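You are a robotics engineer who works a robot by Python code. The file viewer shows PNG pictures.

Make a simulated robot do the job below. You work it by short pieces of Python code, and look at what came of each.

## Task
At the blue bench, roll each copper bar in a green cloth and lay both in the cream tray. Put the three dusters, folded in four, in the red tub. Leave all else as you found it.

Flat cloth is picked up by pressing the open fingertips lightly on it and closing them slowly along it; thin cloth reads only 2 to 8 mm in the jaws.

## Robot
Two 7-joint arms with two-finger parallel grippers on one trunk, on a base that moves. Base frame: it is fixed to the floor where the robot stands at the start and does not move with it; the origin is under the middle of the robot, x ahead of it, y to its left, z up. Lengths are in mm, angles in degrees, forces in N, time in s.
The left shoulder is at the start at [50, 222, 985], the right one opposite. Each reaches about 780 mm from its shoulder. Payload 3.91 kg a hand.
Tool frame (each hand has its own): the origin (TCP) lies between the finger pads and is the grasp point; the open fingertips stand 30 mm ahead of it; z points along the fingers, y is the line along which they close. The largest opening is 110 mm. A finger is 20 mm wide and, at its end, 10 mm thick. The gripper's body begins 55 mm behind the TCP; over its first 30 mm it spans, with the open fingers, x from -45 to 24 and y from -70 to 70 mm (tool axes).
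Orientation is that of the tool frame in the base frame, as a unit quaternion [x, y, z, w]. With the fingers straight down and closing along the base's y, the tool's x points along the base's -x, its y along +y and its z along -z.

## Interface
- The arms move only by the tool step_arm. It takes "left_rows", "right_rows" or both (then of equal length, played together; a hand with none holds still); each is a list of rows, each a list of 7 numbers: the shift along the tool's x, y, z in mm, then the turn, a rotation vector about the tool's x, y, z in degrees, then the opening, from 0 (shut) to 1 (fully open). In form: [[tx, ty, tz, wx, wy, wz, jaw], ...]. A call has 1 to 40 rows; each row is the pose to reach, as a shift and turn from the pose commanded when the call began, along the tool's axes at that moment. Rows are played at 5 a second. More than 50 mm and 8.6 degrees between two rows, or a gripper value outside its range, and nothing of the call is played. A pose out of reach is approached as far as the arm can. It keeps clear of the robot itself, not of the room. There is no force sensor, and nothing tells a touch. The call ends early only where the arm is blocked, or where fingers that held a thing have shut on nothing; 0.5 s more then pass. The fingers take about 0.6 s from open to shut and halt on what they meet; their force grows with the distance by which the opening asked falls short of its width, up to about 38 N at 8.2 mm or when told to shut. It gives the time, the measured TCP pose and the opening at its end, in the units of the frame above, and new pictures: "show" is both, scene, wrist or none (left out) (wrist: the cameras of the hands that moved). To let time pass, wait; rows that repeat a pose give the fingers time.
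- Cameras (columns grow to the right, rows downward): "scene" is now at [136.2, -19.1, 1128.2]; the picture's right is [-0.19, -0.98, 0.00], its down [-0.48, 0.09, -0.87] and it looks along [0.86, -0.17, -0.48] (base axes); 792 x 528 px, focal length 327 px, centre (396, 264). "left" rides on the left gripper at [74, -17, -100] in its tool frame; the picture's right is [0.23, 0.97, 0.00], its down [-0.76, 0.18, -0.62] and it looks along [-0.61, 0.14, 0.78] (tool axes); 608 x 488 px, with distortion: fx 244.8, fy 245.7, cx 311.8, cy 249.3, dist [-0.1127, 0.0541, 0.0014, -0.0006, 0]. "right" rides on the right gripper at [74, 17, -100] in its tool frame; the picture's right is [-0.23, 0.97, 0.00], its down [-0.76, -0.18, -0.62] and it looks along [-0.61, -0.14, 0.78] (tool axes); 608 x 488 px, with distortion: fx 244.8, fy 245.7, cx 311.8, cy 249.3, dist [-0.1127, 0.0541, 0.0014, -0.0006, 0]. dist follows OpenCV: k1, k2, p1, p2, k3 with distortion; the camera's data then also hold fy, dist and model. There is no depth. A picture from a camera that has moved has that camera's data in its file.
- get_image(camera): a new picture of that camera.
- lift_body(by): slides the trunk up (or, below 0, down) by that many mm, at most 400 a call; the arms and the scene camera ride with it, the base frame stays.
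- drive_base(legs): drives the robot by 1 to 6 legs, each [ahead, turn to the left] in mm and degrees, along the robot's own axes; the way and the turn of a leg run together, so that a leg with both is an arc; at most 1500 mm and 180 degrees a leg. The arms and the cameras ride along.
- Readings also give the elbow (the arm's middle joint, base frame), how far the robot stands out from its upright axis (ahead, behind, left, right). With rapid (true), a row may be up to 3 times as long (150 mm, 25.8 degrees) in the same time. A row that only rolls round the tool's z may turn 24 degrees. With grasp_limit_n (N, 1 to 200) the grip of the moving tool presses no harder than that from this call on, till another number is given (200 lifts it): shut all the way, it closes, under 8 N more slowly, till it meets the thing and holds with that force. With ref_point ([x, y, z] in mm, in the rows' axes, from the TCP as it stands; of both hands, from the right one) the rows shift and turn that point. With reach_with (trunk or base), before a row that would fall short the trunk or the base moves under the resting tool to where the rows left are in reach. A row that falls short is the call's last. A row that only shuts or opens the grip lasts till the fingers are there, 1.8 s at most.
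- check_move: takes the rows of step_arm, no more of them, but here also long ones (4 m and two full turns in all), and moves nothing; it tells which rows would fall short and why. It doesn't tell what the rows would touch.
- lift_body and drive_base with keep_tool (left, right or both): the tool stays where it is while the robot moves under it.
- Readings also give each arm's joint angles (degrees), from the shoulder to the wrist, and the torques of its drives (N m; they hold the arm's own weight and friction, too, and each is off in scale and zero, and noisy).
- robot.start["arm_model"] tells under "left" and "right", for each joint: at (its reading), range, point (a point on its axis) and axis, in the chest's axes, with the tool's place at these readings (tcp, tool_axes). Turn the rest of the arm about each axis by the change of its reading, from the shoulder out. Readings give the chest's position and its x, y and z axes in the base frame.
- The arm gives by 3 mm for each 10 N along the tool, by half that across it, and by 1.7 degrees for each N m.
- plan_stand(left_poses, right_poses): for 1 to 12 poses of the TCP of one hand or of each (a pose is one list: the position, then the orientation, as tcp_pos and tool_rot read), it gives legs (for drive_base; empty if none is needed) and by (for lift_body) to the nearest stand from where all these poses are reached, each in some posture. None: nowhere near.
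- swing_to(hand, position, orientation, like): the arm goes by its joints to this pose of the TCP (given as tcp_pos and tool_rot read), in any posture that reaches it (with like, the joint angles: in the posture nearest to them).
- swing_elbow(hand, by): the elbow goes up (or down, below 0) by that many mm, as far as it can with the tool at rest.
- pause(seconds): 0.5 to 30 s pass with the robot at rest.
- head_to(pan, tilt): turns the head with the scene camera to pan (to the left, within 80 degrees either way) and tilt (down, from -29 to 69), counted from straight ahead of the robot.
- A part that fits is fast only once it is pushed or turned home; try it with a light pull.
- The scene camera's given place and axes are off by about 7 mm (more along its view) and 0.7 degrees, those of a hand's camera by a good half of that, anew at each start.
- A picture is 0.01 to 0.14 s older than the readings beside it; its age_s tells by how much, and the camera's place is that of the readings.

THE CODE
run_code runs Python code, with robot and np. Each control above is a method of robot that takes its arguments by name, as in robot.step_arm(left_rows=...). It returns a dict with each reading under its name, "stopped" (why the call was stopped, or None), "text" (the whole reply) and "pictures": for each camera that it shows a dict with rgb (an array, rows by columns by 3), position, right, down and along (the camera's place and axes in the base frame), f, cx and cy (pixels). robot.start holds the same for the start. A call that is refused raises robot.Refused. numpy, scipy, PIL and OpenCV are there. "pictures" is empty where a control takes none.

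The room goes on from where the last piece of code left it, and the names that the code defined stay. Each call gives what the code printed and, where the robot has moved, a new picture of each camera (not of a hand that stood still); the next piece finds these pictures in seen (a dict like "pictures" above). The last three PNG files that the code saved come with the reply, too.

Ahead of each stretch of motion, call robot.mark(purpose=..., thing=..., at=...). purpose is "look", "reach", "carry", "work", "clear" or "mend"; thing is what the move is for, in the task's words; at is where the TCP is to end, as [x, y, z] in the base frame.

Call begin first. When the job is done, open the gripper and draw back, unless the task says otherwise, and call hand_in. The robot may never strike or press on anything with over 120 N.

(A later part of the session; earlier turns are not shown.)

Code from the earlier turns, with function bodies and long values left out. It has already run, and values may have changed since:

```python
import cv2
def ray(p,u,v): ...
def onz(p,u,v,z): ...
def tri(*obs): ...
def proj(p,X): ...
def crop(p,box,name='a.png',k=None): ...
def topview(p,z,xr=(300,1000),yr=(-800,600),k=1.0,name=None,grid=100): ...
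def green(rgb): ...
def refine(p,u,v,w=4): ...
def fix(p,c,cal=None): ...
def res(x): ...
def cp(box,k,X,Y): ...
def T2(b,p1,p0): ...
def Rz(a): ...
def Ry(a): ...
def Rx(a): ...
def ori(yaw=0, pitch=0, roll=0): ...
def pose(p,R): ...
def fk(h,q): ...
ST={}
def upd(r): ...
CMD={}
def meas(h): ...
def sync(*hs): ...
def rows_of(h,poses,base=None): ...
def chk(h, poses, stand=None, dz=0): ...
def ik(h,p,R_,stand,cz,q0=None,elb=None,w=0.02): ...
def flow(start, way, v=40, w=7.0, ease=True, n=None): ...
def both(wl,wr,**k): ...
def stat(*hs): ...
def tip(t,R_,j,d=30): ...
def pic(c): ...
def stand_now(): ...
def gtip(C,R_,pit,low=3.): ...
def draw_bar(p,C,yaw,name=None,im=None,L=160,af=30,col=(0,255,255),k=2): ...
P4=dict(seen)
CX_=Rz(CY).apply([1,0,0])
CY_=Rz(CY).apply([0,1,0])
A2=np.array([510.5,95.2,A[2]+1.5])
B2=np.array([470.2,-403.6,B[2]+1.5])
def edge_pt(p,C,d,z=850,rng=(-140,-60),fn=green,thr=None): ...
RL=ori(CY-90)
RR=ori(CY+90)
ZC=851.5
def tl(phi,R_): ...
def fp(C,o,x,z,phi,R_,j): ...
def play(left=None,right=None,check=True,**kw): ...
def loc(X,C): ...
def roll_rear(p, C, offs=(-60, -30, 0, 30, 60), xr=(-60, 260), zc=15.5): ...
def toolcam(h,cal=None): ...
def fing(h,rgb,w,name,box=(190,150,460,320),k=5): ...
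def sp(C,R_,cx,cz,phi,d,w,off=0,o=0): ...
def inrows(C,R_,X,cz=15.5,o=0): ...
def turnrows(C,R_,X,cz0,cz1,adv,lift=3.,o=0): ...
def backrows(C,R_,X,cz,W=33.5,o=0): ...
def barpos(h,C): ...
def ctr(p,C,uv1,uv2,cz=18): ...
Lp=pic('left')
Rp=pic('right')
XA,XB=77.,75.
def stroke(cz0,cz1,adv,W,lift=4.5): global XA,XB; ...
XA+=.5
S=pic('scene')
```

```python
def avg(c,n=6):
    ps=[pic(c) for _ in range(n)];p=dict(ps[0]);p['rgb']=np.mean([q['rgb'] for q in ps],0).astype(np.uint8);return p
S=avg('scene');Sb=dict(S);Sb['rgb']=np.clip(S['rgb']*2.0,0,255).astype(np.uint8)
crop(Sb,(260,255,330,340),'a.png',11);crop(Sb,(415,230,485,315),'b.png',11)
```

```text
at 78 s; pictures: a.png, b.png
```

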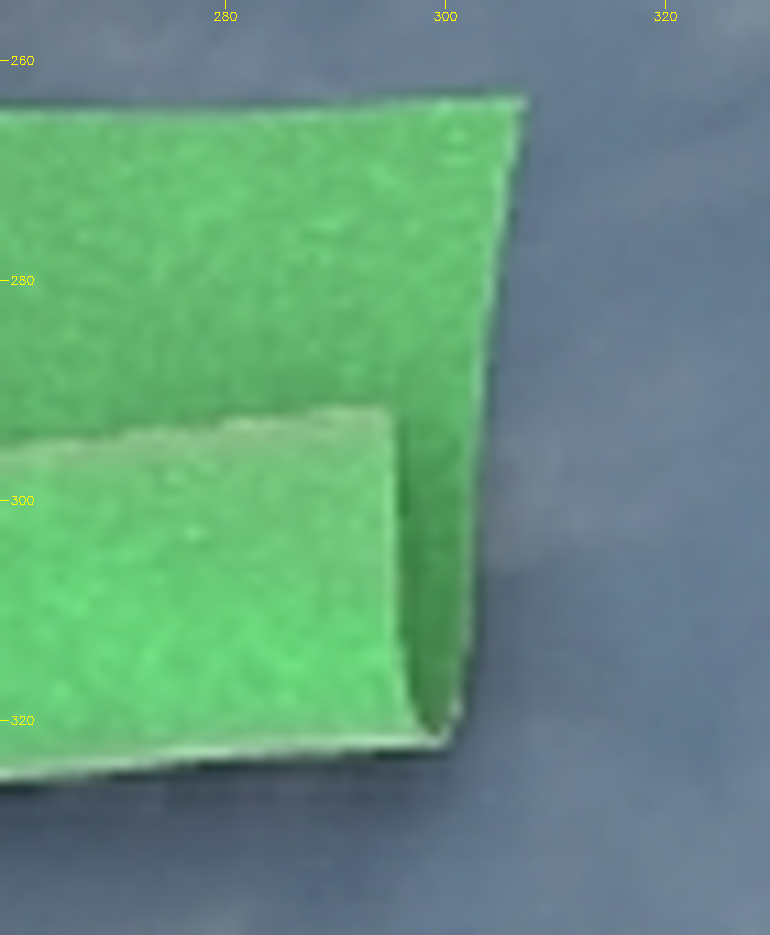

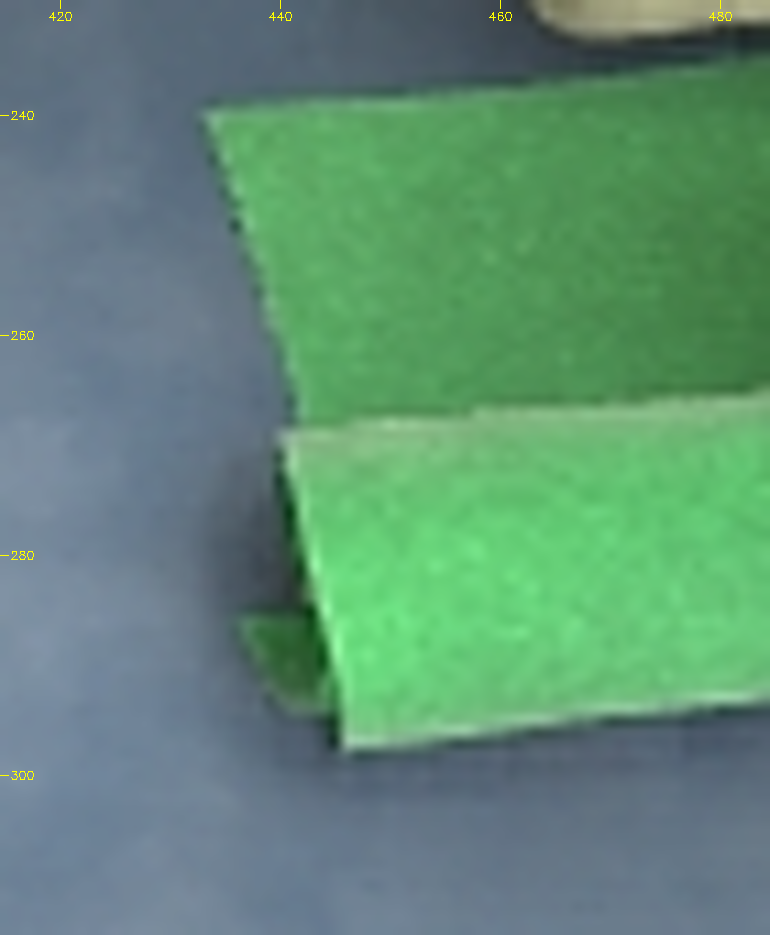

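```python
stroke(18.5,18.5,13,35)
stroke(18.5,18.5,12,35)
S=pic('scene')
def tail(p,C,X,offs):
    out=[]
    for o in offs:
        s=np.arange(X+135,X,-.5);Xs=np.array([np.r_[C[:2],ZC]+CY_*o+CX_*t for t in s]);uv=proj(p,Xs).astype(np.float32)
        rgb=cv2.remap(p['rgb'],uv[:,0][None],uv[:,1][None],cv2.INTER_LINEAR)[0].astype(float)
        g=(rgb[:,1]>rgb[:,0]*1.25)&(rgb[:,1]>rgb[:,2]*1.2)
        out.append(float(s[np.argmax(g)]-X))
    return out
print(tail(S,A2,XA,(-120,-80,-40)),tail(S,B2,XB,(100,70,40)),tail(pic('left'),A2,XA,(0,50,100)),tail(pic('right'),B2,XB,(0,-50,-100)))
```

```text
grip [0.1 0.  0.7] 34.2 [ 0.6 -0.   2.3] 33.5
X 116.5 114.0 rear [91.75, 91.5, 92.75, 92.75] [85.0, 85.75, 86.75, 85.5] 83.2
grip [-0.8 -0.6  8.8] 27.4 [-1.3  0.8  4. ] 33.8
Traceback (most recent call last):
  File "code38", line 3, in <module>
    stroke(18.5,18.5,12,35)
    ~~~~~~^^^^^^^^^^^^^^^^^
  File "code35", line 8, in stroke
    assert min(ST['left_gripper_width'],ST['right_gripper_width'])>30
           ^^^^^^^^^^^^^^^^^^^^^^^^^^^^^^^^^^^^^^^^^^^^^^^^^^^^^^^^^^
AssertionError
at 86 s; pictures: scene, right, left, c.png
```

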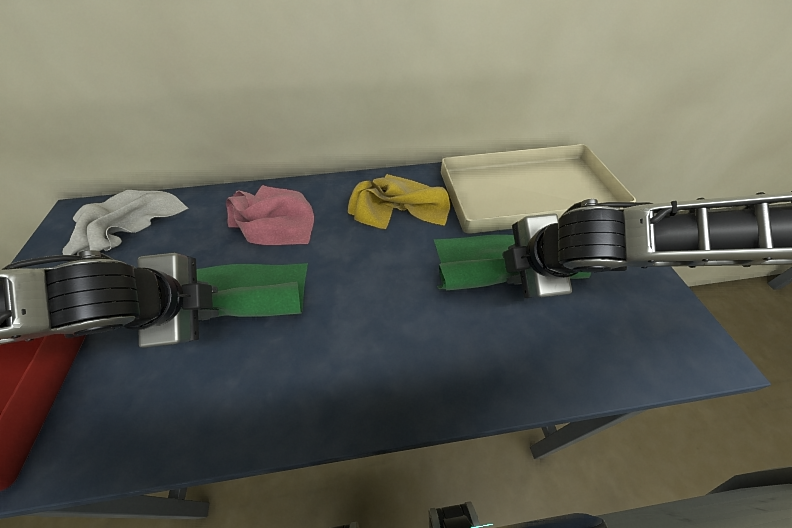

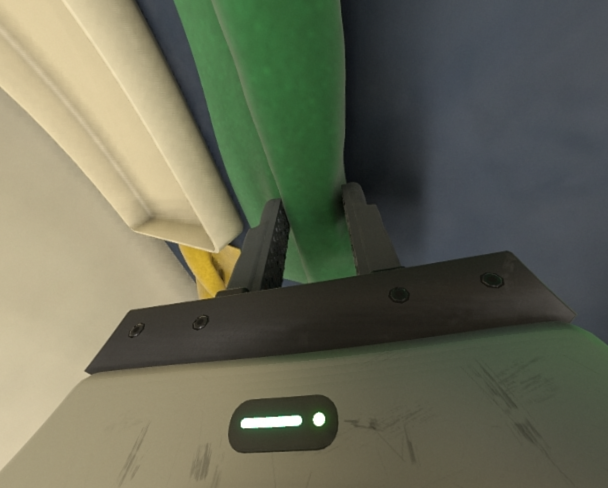

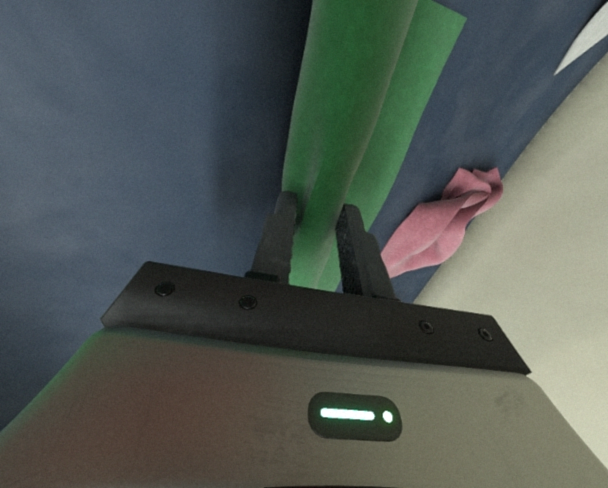

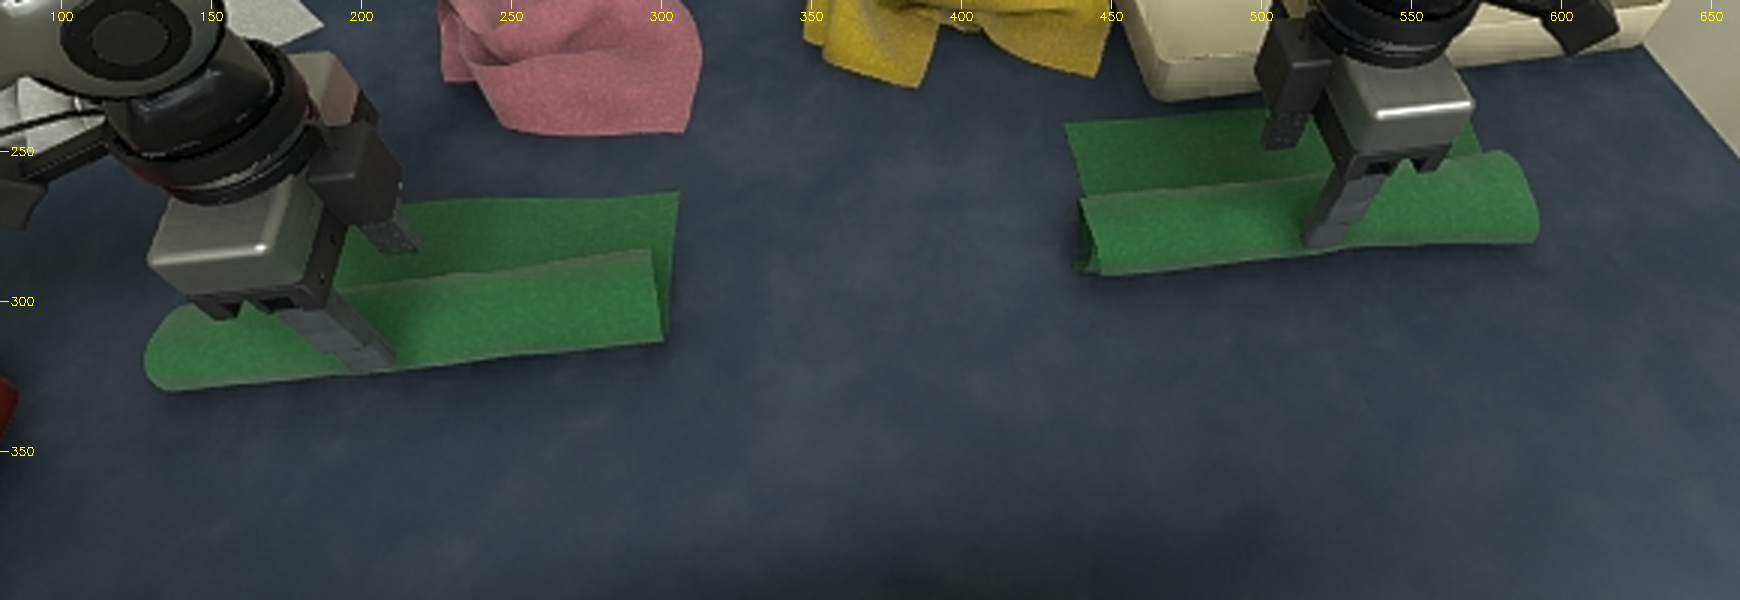

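```python
robot.mark(purpose="mend",thing="copper bars in the green cloths",at=list(map(float,sp(A2,RL,XA,18.5,-30,-10,0)[0])))
r=play([sp(A2,RL,XA,18.5,-30,-9,48),sp(A2,RL,XA,18.5,-30,-12,60)],[sp(B2,RR,XB,18.5,-30,-6,48),sp(B2,RR,XB,18.5,-30,-12,60)])
Lp=pic('left');Rp=pic('right');S=pic('scene')
print(XA,XB,roll_rear(Lp,A2,(0,20,40,60),(30,250),18),roll_rear(Rp,B2,(0,-20,-40,-60),(30,250),18),loc(Lp['position'],A2))
crop(Lp,(160,0,480,320),'a.png',3);crop(Rp,(140,0,460,320),'b.png',3)
```

```text
left t 86.4 tcp [606.1  86.8 906.3] err [ 0.6  0.9 -0.1] [0.1 0.4 0.1] w 60.1 q [85, 63, -118, 124, 36, -57, -8] chest z 1219.1
right t 86.4 tcp [ 563.4 -412.6  906.6] err [0.6 0.1 0.2] [-0.1  0.3 -0.1] w 60.1 q [78, 65, -109, 124, 36, -60, -11] chest z 1219.1
116.5 114.0 [95.5, 94.5, 93.75, 94.5] [87.0, 87.0, 86.0, 83.25] [ 29.3  76.6 135. ]
at 86 s; pictures: scene, right, left, a.png, b.png
```

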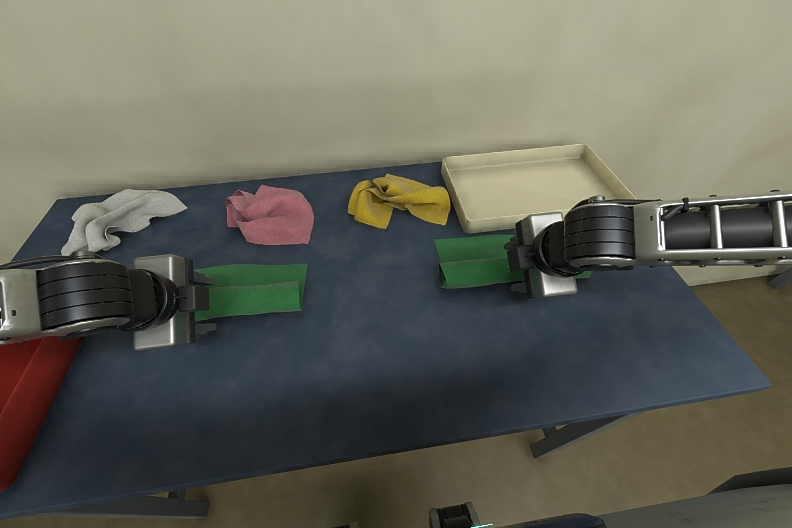

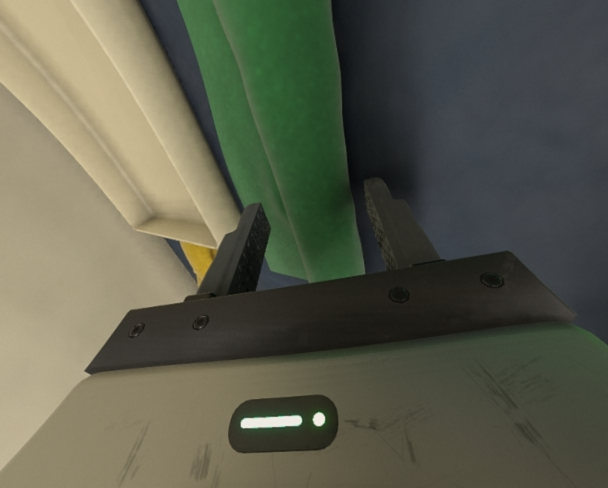

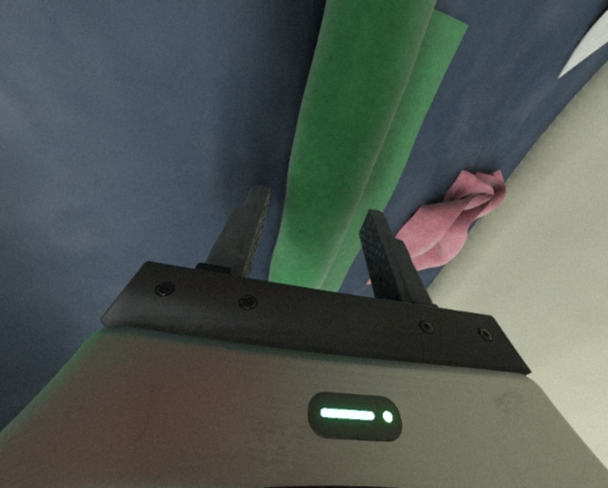

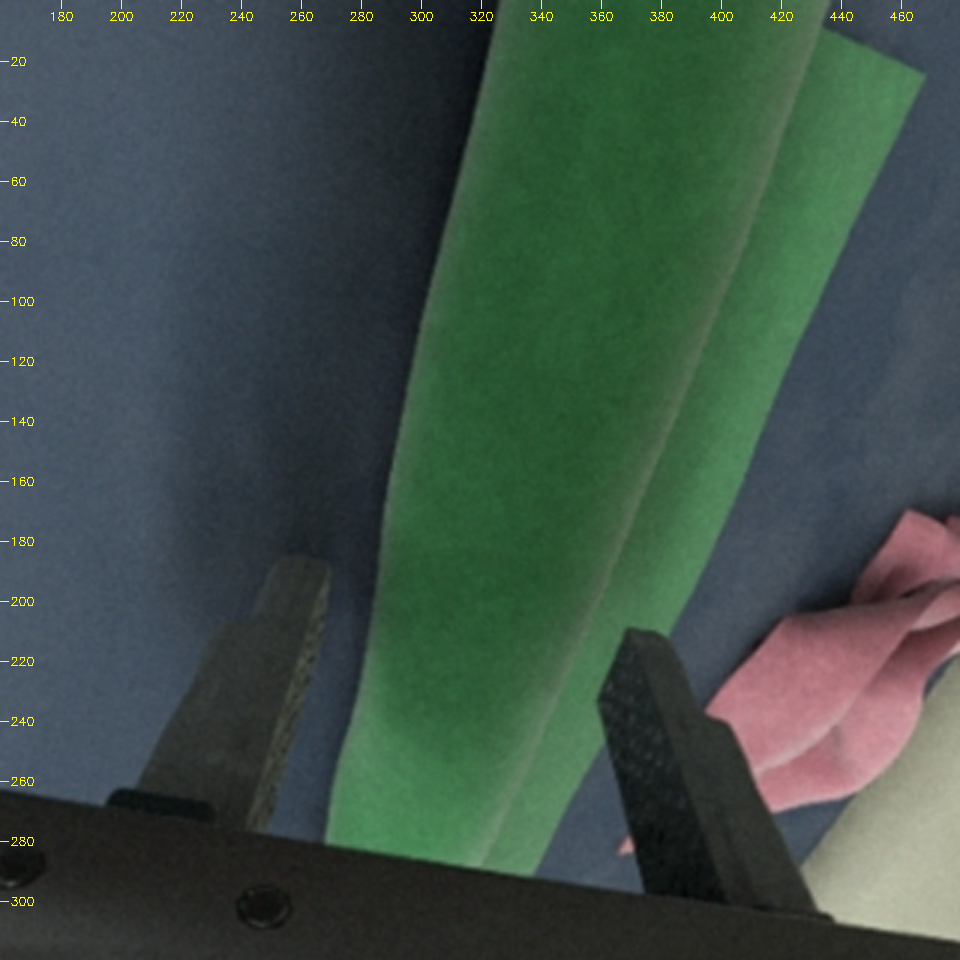

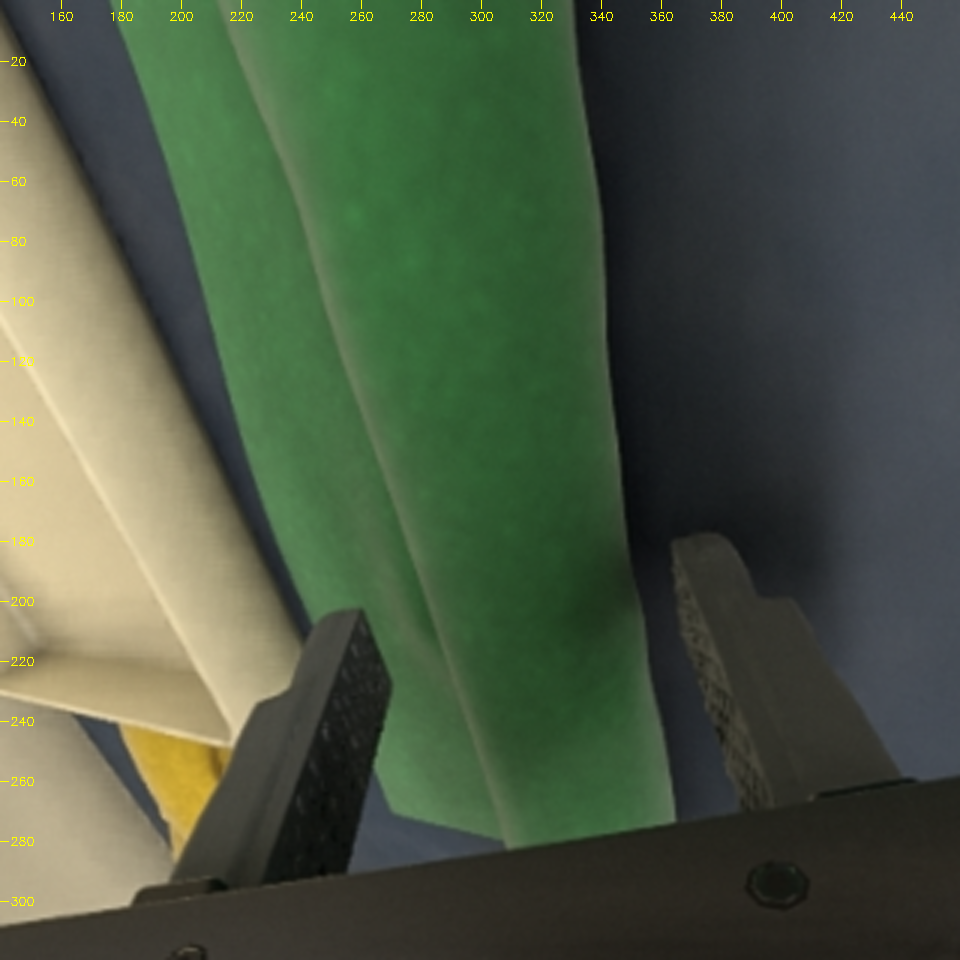

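```python
def circ(p,C,uv1,uv2):
    o=loc(p['position'],C)[[0,2]];ds=[]
    for uv in(uv1,uv2):
        d=loc(onz(p,*uv,ZC),C)[[0,2]]-o;ds.append(d/np.linalg.norm(d))
    b=ds[0]+ds[1];b/=np.linalg.norm(b);s=np.sin(np.arccos(ds[0]@ds[1])/2)
    t=(o[1]+1.5)/(s-b[1]);return o+b*t,t*s
print(XA,circ(Lp,A2,(285,190),(358,205)),circ(Lp,A2,(302,100),(397,110)))
print(XB,circ(Rp,B2,(351,190),(282,200)),circ(Rp,B2,(341,100),(251,110)))
Lq=fix(P4['left'],'left')
print('tails',loc(onz(Lp,467,24,ZC),A2),loc(onz(Lp,402,165,ZC),A2),loc(onz(Rp,226,160,ZC),B2),loc(onz(Rp,270,271,ZC),B2),loc(onz(Rp,180,10,ZC),B2))
```

```text
116.5 (array([118.8,  22. ]), np.float64(23.53598258318038)) (array([119.2,  22.6]), np.float64(24.10458595067629))
114.0 (array([109.2,  19.8]), np.float64(21.293739044722145)) (array([107.4,  20.7]), np.float64(22.217429829177643))
tails [213. 119.   0.] [212.7  23.8   0. ] [205.6 -21.1   0. ] [214.3 112.8   0. ] [ 187.3 -111.8    0. ]
at 86 s; pictures: none, as the robot has not moved
```

```python
sync();XA,XB=118.,111.
def inrows(C,R_,X,cz,o=0): return [sp(C,R_,X,cz,-30,d,w,0,o) for d,w in[(-5,58),(-1,54),(1.5,46),(3,39),(3,0)]]
robot.mark(purpose="work",thing="copper bars in the green cloths",at=list(map(float,sp(A2,RL,XA,18.5,-30,3,0)[0])))
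r=play(inrows(A2,RL,XA,18.5),inrows(B2,RR,XB,18.5))
print(ST['left_joint torques'],ST['right_joint torques'])
```

```text
left t 88.2 tcp [614.9  83.8 898.1] err [ 0.4 -1.2  4.7] [ 0.1 -0.5  0. ] w 35.3 q [86, 60, -119, 122, 35, -56, -6] chest z 1218.1
right t 88.2 tcp [ 567.8 -413.1  895.7] err [0.6 0.  2.3] [ 0.1 -1.   0.2] w 34.9 q [76, 64, -109, 122, 33, -58, -10] chest z 1218.1
[4.53, 0.43, 1.56, 1.42, 0.36, 0.3, 0.12] [5.32, 2.21, 2.41, 1.72, 0.47, -0.27, 0.0]
at 88 s; pictures: scene, right, left
```

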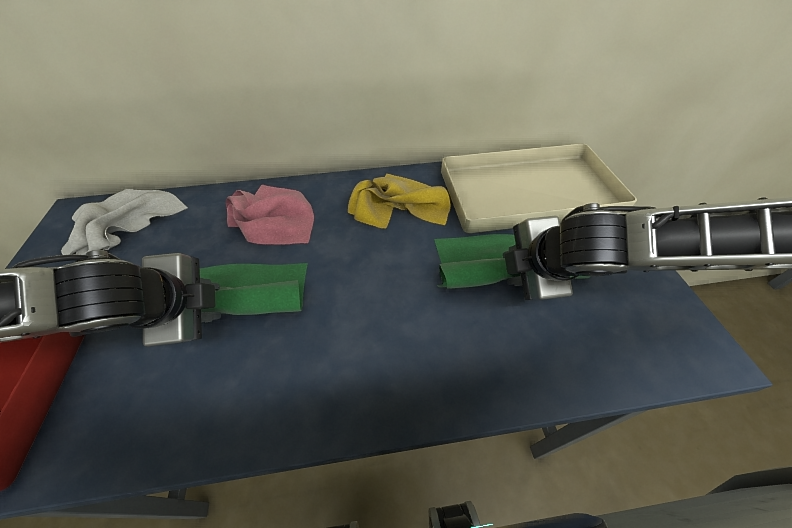

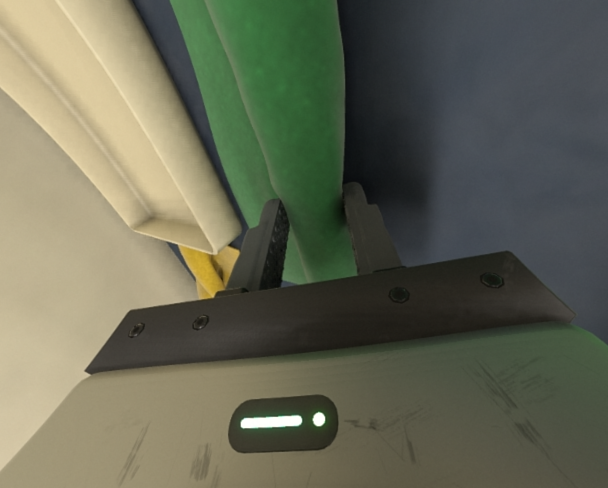

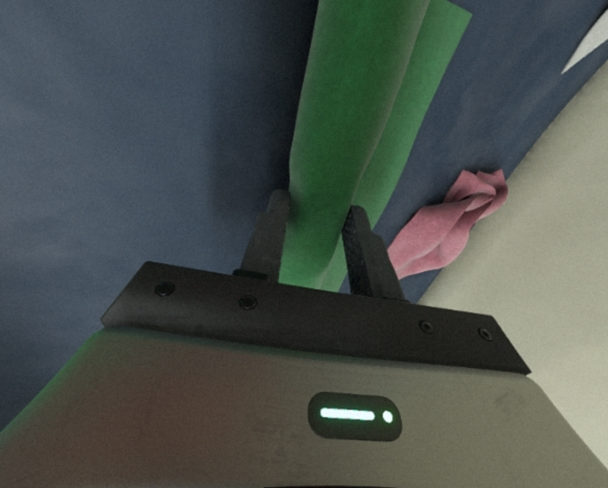

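```python
def turn2(C,R_,X,cz0,cz1,adv,lift=9.,d=3,o=0):
    out=[sp(C,R_,X,cz0+lift*.5,-28,d,0,0,o)]
    for t in np.arange(1,8)/7:
        out.append(sp(C,R_,X+adv*t,cz0+(cz1-cz0)*t+lift*(1 if t<.8 else .8 if t<1 else .45),-28+58*t,d,0,0,o))
    return out+[sp(C,R_,X+adv,cz1,30,d,0,0,o)]
czA,czB=22.5,20.5
robot.mark(purpose="work",thing="copper bars in the green cloths",at=list(map(float,sp(A2,RL,XA+3,czA,30,3,0)[0])))
r=play(turn2(A2,RL,XA,czA,czA-1,3),turn2(B2,RR,XB,czB,czB,3));XA+=3;XB+=3
def tail(p,C,X,offs):
    out=[]
    for o in offs:
        s=np.arange(X+125,X-10,-.5);Xs=np.array([np.r_[C[:2],ZC]+CY_*o+CX_*t for t in s]);uv=proj(p,Xs).astype(np.float32)
        rgb=cv2.remap(p['rgb'],uv[:,0][None],uv[:,1][None],cv2.INTER_LINEAR)[0].astype(float)
        g=(rgb[:,1]>rgb[:,0]*1.25)&(rgb[:,1]>rgb[:,2]*1.2)
        out.append(float(s[np.argmax(g)]-X))
    return out
def tails():
    S=pic('scene');print('tails',tail(pic('left'),A2,XA,(100,50)),tail(S,A2,XA,(-60,-110)),'|',tail(S,B2,XB,(100,50)),tail(pic('right'),B2,XB,(-50,-100)));crop(S,(80,200,660,400),'c.png',3)
tails()
```

```text
STOP time_s: 90.4
left_tcp_pos: [645.9, 81.5, 915.6]
left_tool_rot: [0.724, 0.661, -0.134, -0.147]
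left_gripper_width: 0.7
left_joint angles: [88.2, 35.8, -113.5, 72.2, 109.4, -85.5, -58.2]
left_joint torques: [11.5, 0.14, 4.03, 0.23, 0.11, 0.01, 0.12]
left_elbow: [505.0, 230.0, 1204.0]
right_tcp_pos: [596.6, -414.8, 914.4]
right_tool_rot: [-0.658, 0.724, 0.155, -0.137]
right_gripper_width: 11.5
right_joint angles: [82.9, 38.9, -104.4, 73.0, 104.0, -90.0, -57.0]
right_joint torques: [11.56, 0.84, 4.48, -0.05, -0.05, 0.27, -0.07]
right_elbow: [429.0, -542.0, 1185.0]
left joints allow a turn about the tool's z of: [110.0, -240.0]
right joints allow a turn about the tool's z of: [230.0, -110.0]
trunk travel left (down, up): [-462.0, 20.0]
robot x, y, heading: [168.5, -125.7, -4.9]
stands out: [580.0, 290.0, 450.0, 460.0]
chest position: [171.6, -124.3, 1220.0]
chest axes: [[0.9964, -0.0851, 0.0006], [0.0851, 0.9964, 0.0], [-0.0006, 0.0001, 1.0]]
head pan, tilt: [-8.1, 52.0]
stopped in row 8 (left hand): the held thing left the tool; the commanded pose is now the measured one
Traceback (most recent call last):
  File "code42", line 9, in <module>
    r=play(turn2(A2,RL,XA,czA,czA-1,3),turn2(B2,RR,XB,czB,czB,3));XA+=3;XB+=3
  File "code22", line 10, in play
    return _play(left,right,**kw)
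  File "code12", line 46, in play
    print('STOP',r['text']);sync(*H);raise RuntimeError('stopped')
                                     ^^^^^^^^^^^^^^^^^^^^^^^^^^^^^
RuntimeError: stopped
at 91 s; pictures: scene, right, left
```

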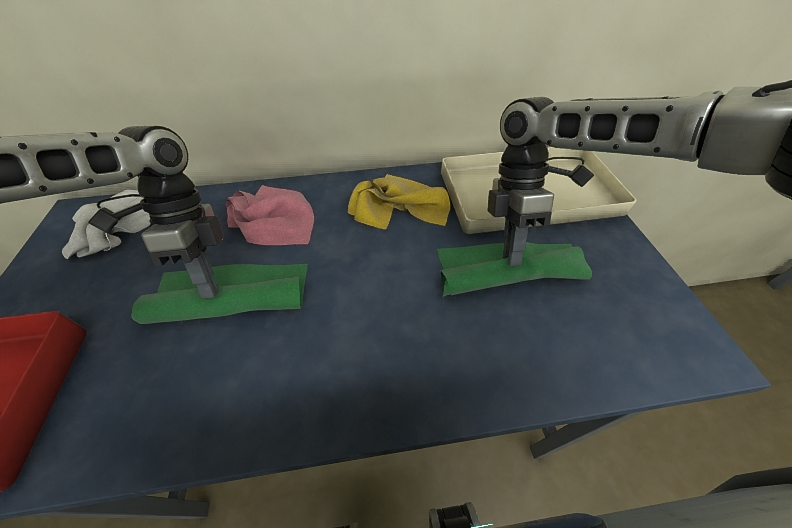

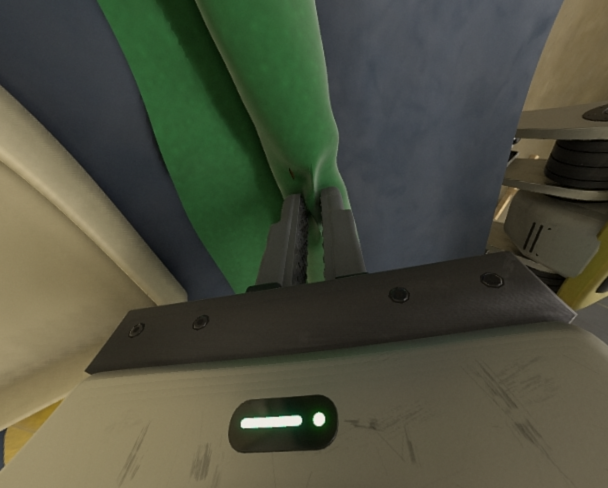

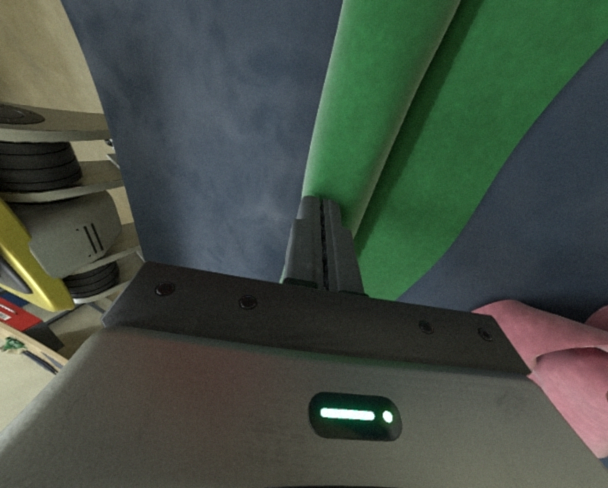

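```python
print(barpos('left',A2),barpos('right',B2))
robot.mark(purpose="mend",thing="copper bars in the green cloths",at=list(map(float,sp(A2,RL,116,20,0,-28,0)[0])))
l=[(CMD['left'][0]+[0,0,3],CMD['left'][1],30)];r_=[(CMD['right'][0]+[0,0,2],CMD['right'][1],30)]
l+=flow(l[-1],[sp(A2,RL,116,20,0,-30,64)],ease=False);r_+=flow(r_[-1],[sp(B2,RR,110,20,0,-30,64)],ease=False)
r=play(l,r_)
def tail(p,C,X,offs):
    out=[]
    for o in offs:
        s=np.arange(X+125,X-10,-.5);Xs=np.array([np.r_[C[:2],ZC]+CY_*o+CX_*t for t in s]);uv=proj(p,Xs).astype(np.float32)
        rgb=cv2.remap(p['rgb'],uv[:,0][None],uv[:,1][None],cv2.INTER_LINEAR)[0].astype(float)
        g=(rgb[:,1]>rgb[:,0]*1.25)&(rgb[:,1]>rgb[:,2]*1.2)
        out.append(float(s[np.argmax(g)]))
    return out
def tails():
    S=pic('scene');Lp=pic('left');Rp=pic('right')
    print('tails',tail(Lp,A2,XA,(100,50)),tail(S,A2,XA,(-60,-110)),'|',tail(S,B2,XB,(100,50)),tail(Rp,B2,XB,(-50,-100)));crop(S,(80,200,660,400),'c.png',3)
    print('rear',roll_rear(Lp,A2,(60,30,0,-30),(30,250),20),roll_rear(S,A2,(-30,-60),(30,250),20),'|',roll_rear(S,B2,(60,30),(30,250),20),roll_rear(Rp,B2,(30,0,-30,-60),(30,250),20))
    return S,Lp,Rp
S,Lp,Rp=tails()
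crop(Lp,(160,0,480,320),'a.png',3);crop(Rp,(140,0,460,320),'b.png',3)
```

```text
[124.4  -0.5  36.5] [114.7   1.3  35.5]
left t 92.3 tcp [626.2  83.6 930.2] err [ 0.3 -0.3 -1.3] [-0.1 -0.4  0. ] w 64.4 q [94, 51, -115, 103, 88, -68, -39] chest z 1220.3
right t 92.3 tcp [ 578.8 -414.9  925.6] err [-0.9 -0.6 -5.9] [ 0.2 -0.   0.1] w 64.1 q [86, 54, -105, 103, 83, -73, -39] chest z 1220.3
tails [214.0, 214.5] [204.0, 197.0] | [188.5, 189.5] [184.0, 173.0]
rear [104.0, 104.25, 104.75, 106.5] [90.25, 93.0] | [69.75, 72.0] [79.75, 81.75, 81.0, 81.25]
at 92 s; pictures: scene, right, left, c.png, a.png, b.png
```

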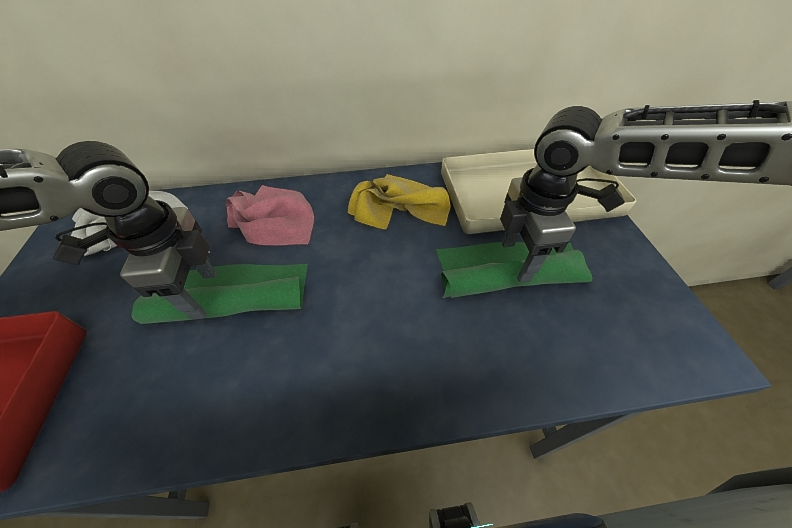

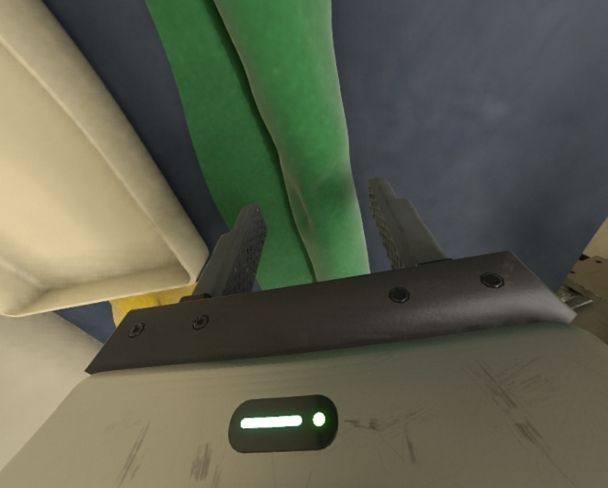

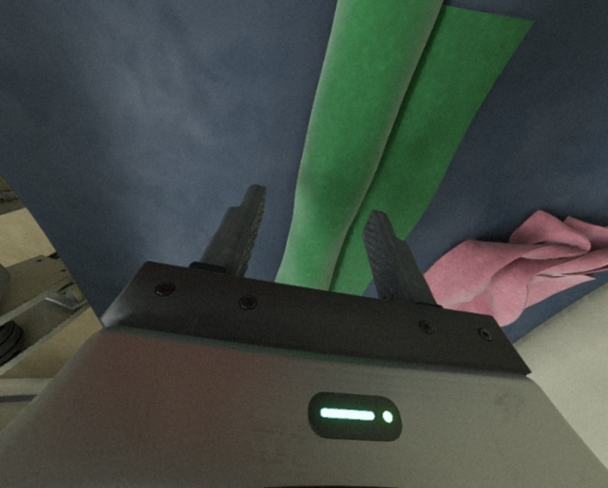

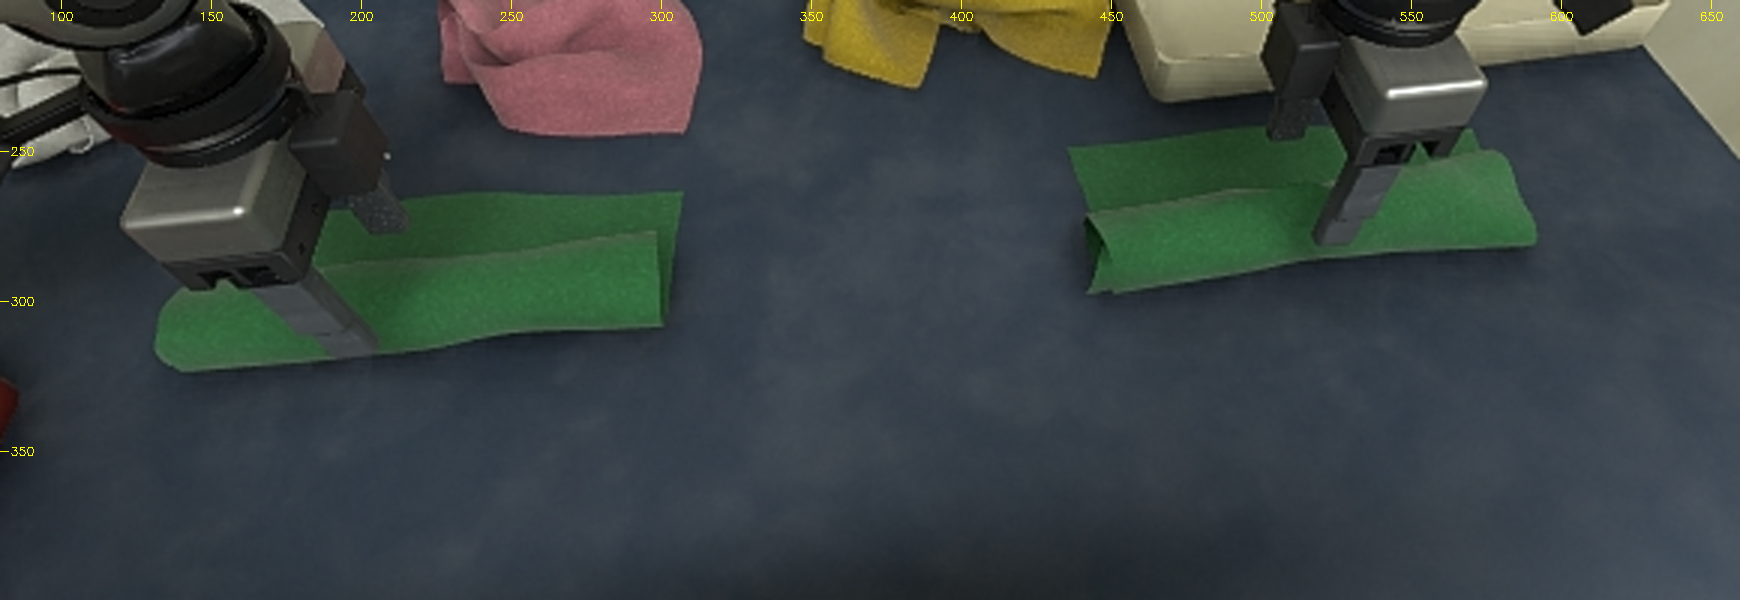

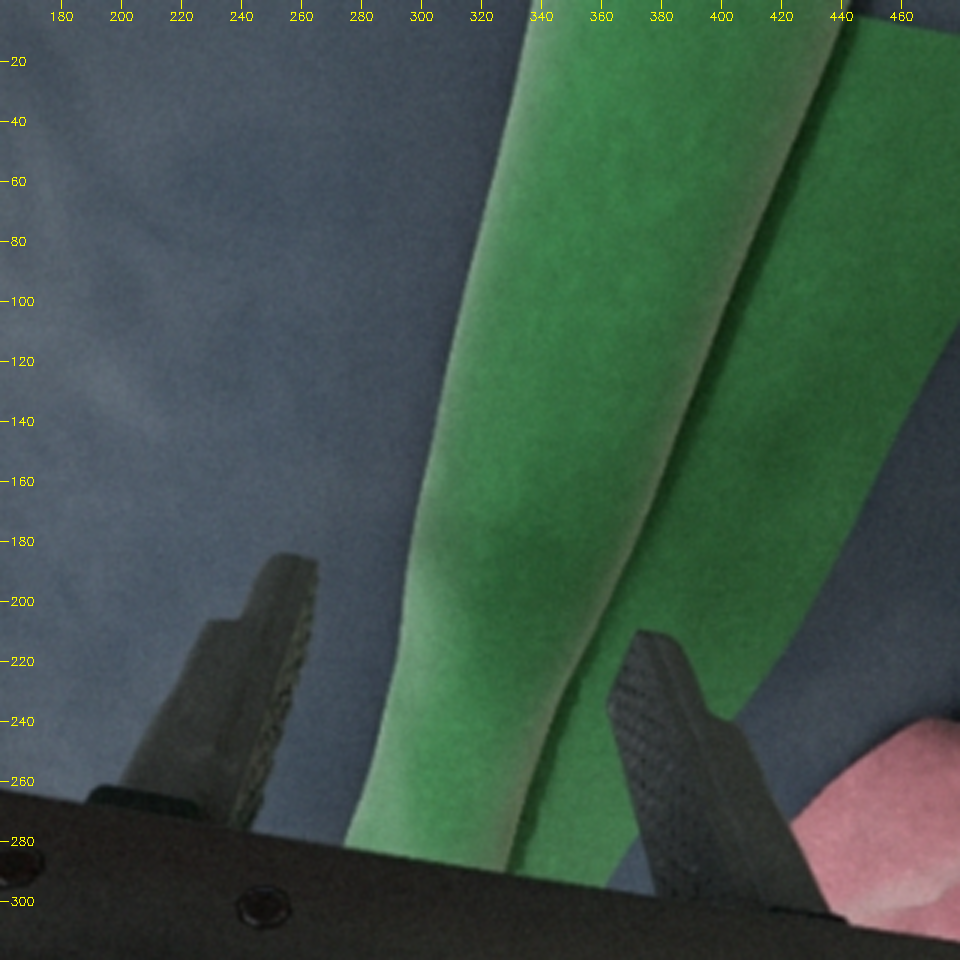

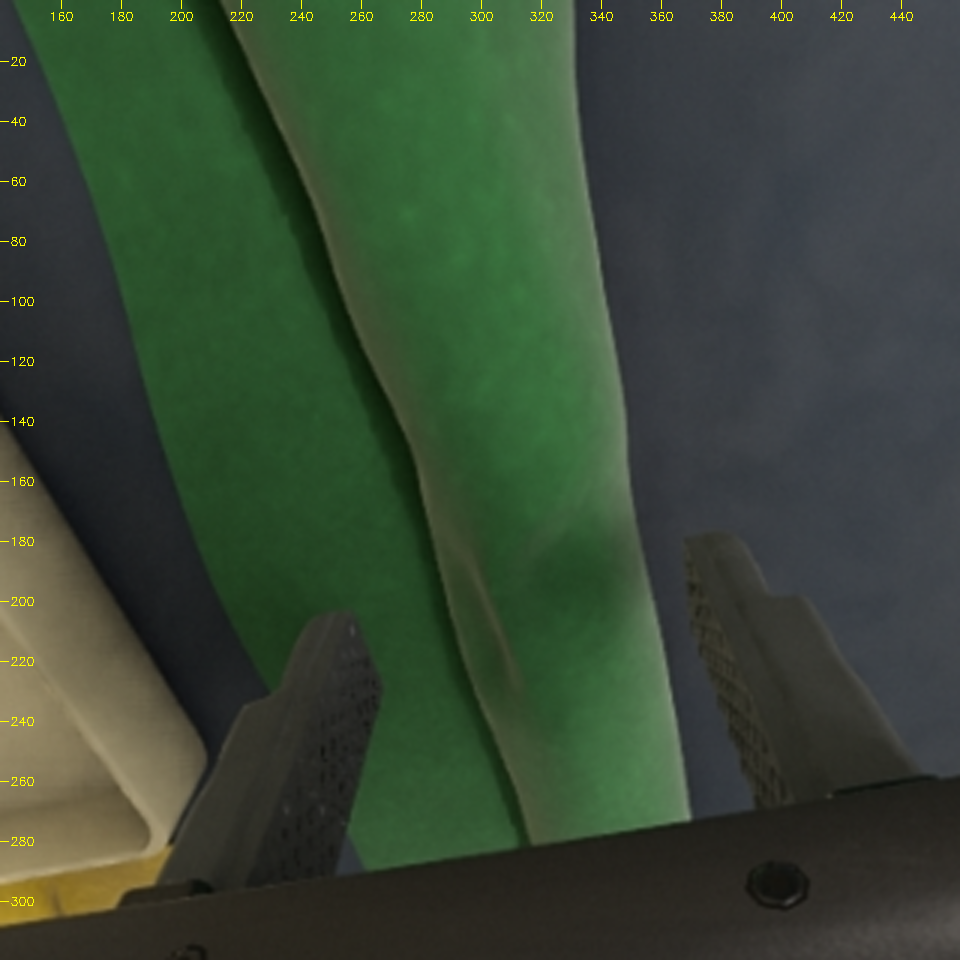

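```python
sync()
print(circ(Lp,A2,(298,180),(369,190)),circ(Lp,A2,(315,100),(402,110)),circ(Rp,B2,(352,180),(285,185)),circ(Rp,B2,(340,100),(257,105)))
XA,XB=124.,104.
PH0,PH1,DD=-12,33,13
def deep_in(C,R_,X,cz=20,o=0): return [sp(C,R_,X,cz,ph,d,w,0,o) for ph,d,w in[(-6,-12,64),(PH0,2,62),(PH0,10,60),(PH0,DD-.5,54),(PH0,DD,44),(PH0,DD+.5,0)]]
robot.mark(purpose="work",thing="copper bars in the green cloths",at=list(map(float,sp(A2,RL,XA,20,PH0,DD,0)[0])))
r=play(deep_in(A2,RL,XA),deep_in(B2,RR,XB))
crop(pic('left'),(160,0,480,320),'a.png',3);crop(pic('right'),(140,0,460,320),'b.png',3)
```

```text
(array([128.4,  22.8]), np.float64(24.27445114451297)) (array([128.7,  23.1]), np.float64(24.646354790795908)) (array([103.1,  20.4]), np.float64(21.907597359666532)) (array([103.7,  21. ]), np.float64(22.549264990279603))
left t 94.6 tcp [631.   83.8 888.7] err [0.5 0.4 1.1] [ 0.2  0.2 -0. ] w 38.2 q [90, 52, -120, 107, 69, -56, -28] chest z 1220.5
right t 94.6 tcp [ 571.4 -413.4  889.4] err [1.1 0.  1.8] [-0.2 -0.8  0. ] w 34.6 q [82, 58, -109, 112, 63, -61, -27] chest z 1220.5
at 95 s; pictures: scene, right, left, a.png, b.png
```

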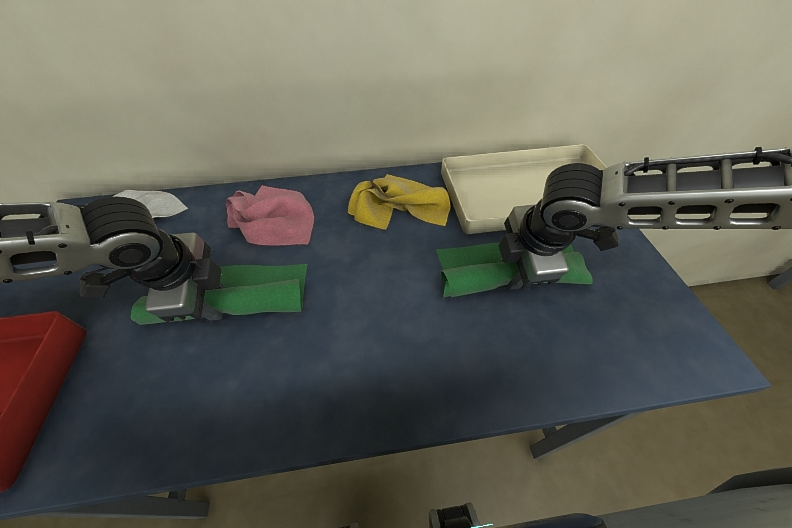

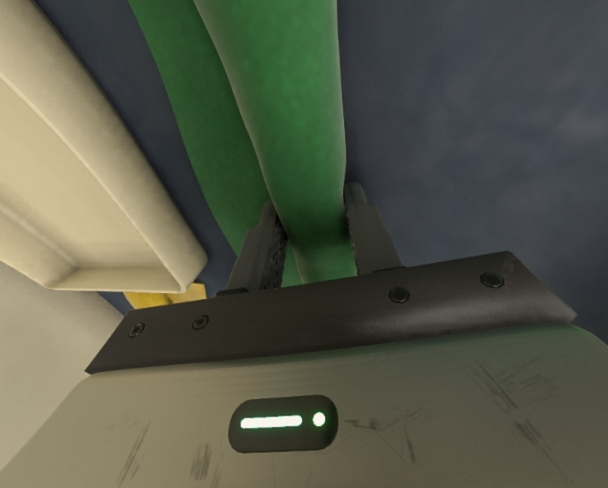

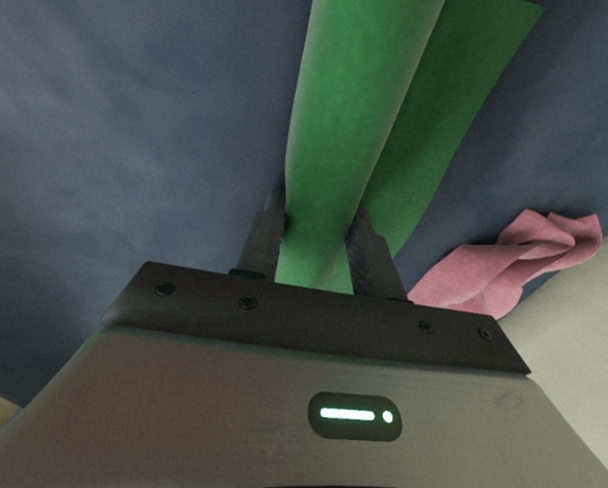

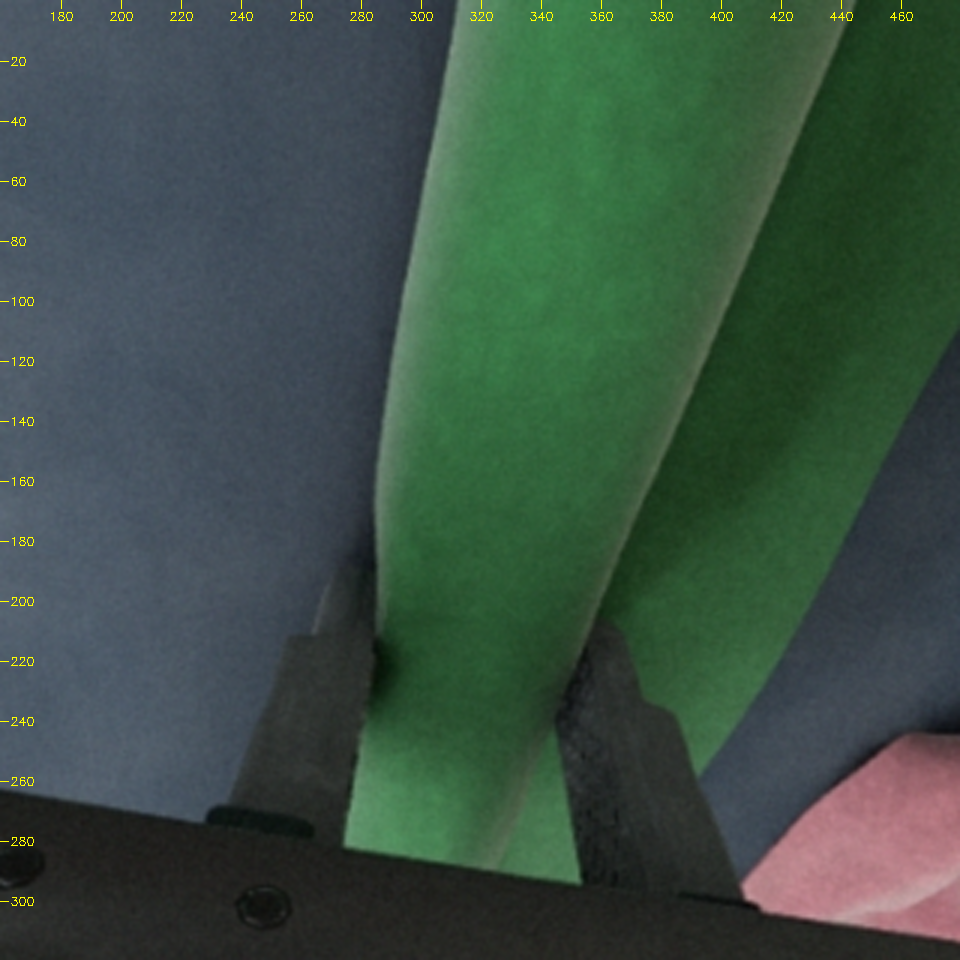

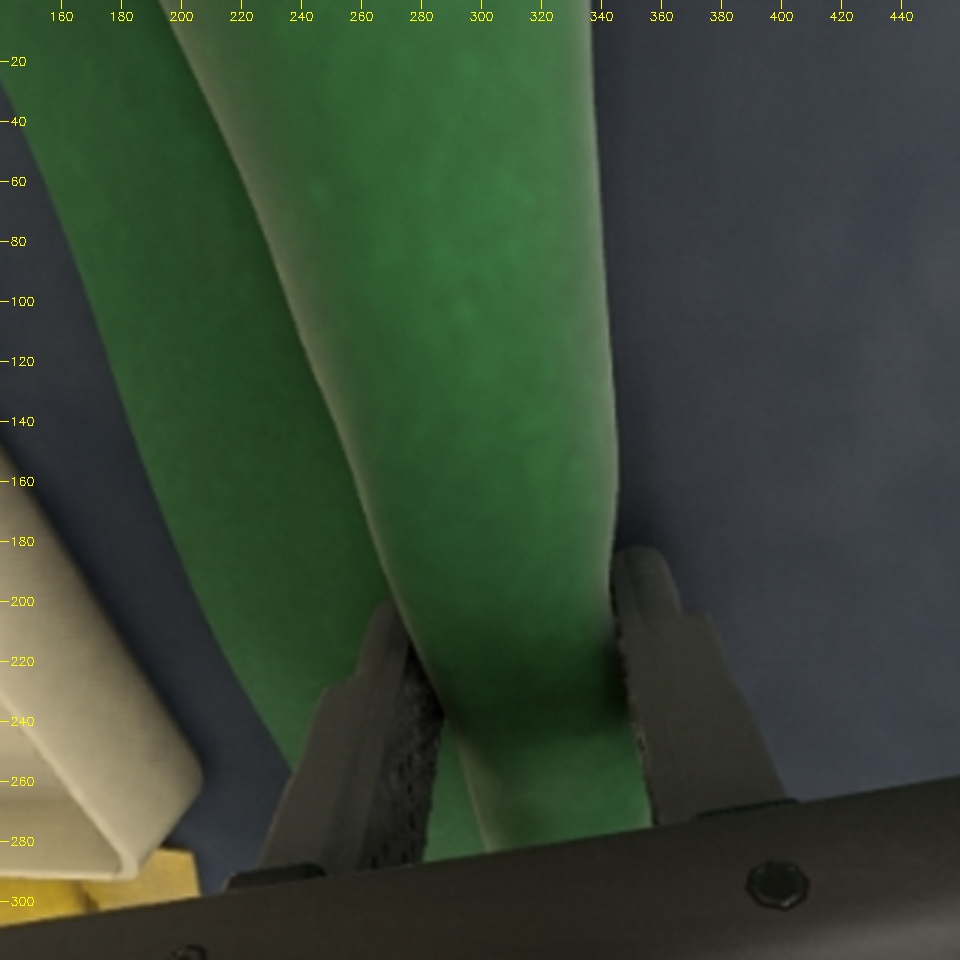

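```python
def deep_turn(C,R_,X,adv,cz=20,o=0,ph1=None):
    ph1=PH1 if ph1 is None else ph1
    a=np.radians(ph1);ce=max(cz+1,28*np.sin(a)+DD*np.cos(a)+.8)
    n=int(np.ceil((ph1-PH0)/8.2));out=[sp(C,R_,X,cz+7,PH0,DD,0,0,o)]
    for t in np.arange(1,n+1)/n: out.append(sp(C,R_,X+adv*t,cz+10+(ce+3-cz-10)*t,PH0+(ph1-PH0)*t,DD,0,0,o))
    return out+[sp(C,R_,X+adv,ce,ph1,DD,0,0,o)],ce
PH1=36
l,ce=deep_turn(A2,RL,XA,2);r_,ce=deep_turn(B2,RR,XB,6);print(ce)
robot.mark(purpose="work",thing="copper bars in the green cloths",at=list(map(float,l[-1][0])))
r=play(l,r_);XA+=2;XB+=6
S,Lp,Rp=tails()
```

```text
27.775207991063564
left t 97.5 tcp [645.6  82.5 892.5] err [-0.2  0.6 -0.5] [0.3 0.4 0. ] w 34.6 q [82, 26, -115, 51, 116, -97, -69] chest z 1221.9
right t 97.5 tcp [ 588.9 -415.8  892.7] err [-0.7 -0.5 -0.3] [ 0.  -0.1  0.1] w 34.6 q [78, 31, -106, 58, 109, -98, -64] chest z 1221.9
tails [188.5, 190.0] [181.0, 174.5] | [171.0, 170.5] [164.0, 153.5]
rear [96.0, 98.0, 99.75, 103.5] [91.25, 92.25] | [81.25, 81.5] [79.25, 79.25, 74.0, 73.25]
at 98 s; pictures: scene, right, left, c.png
```

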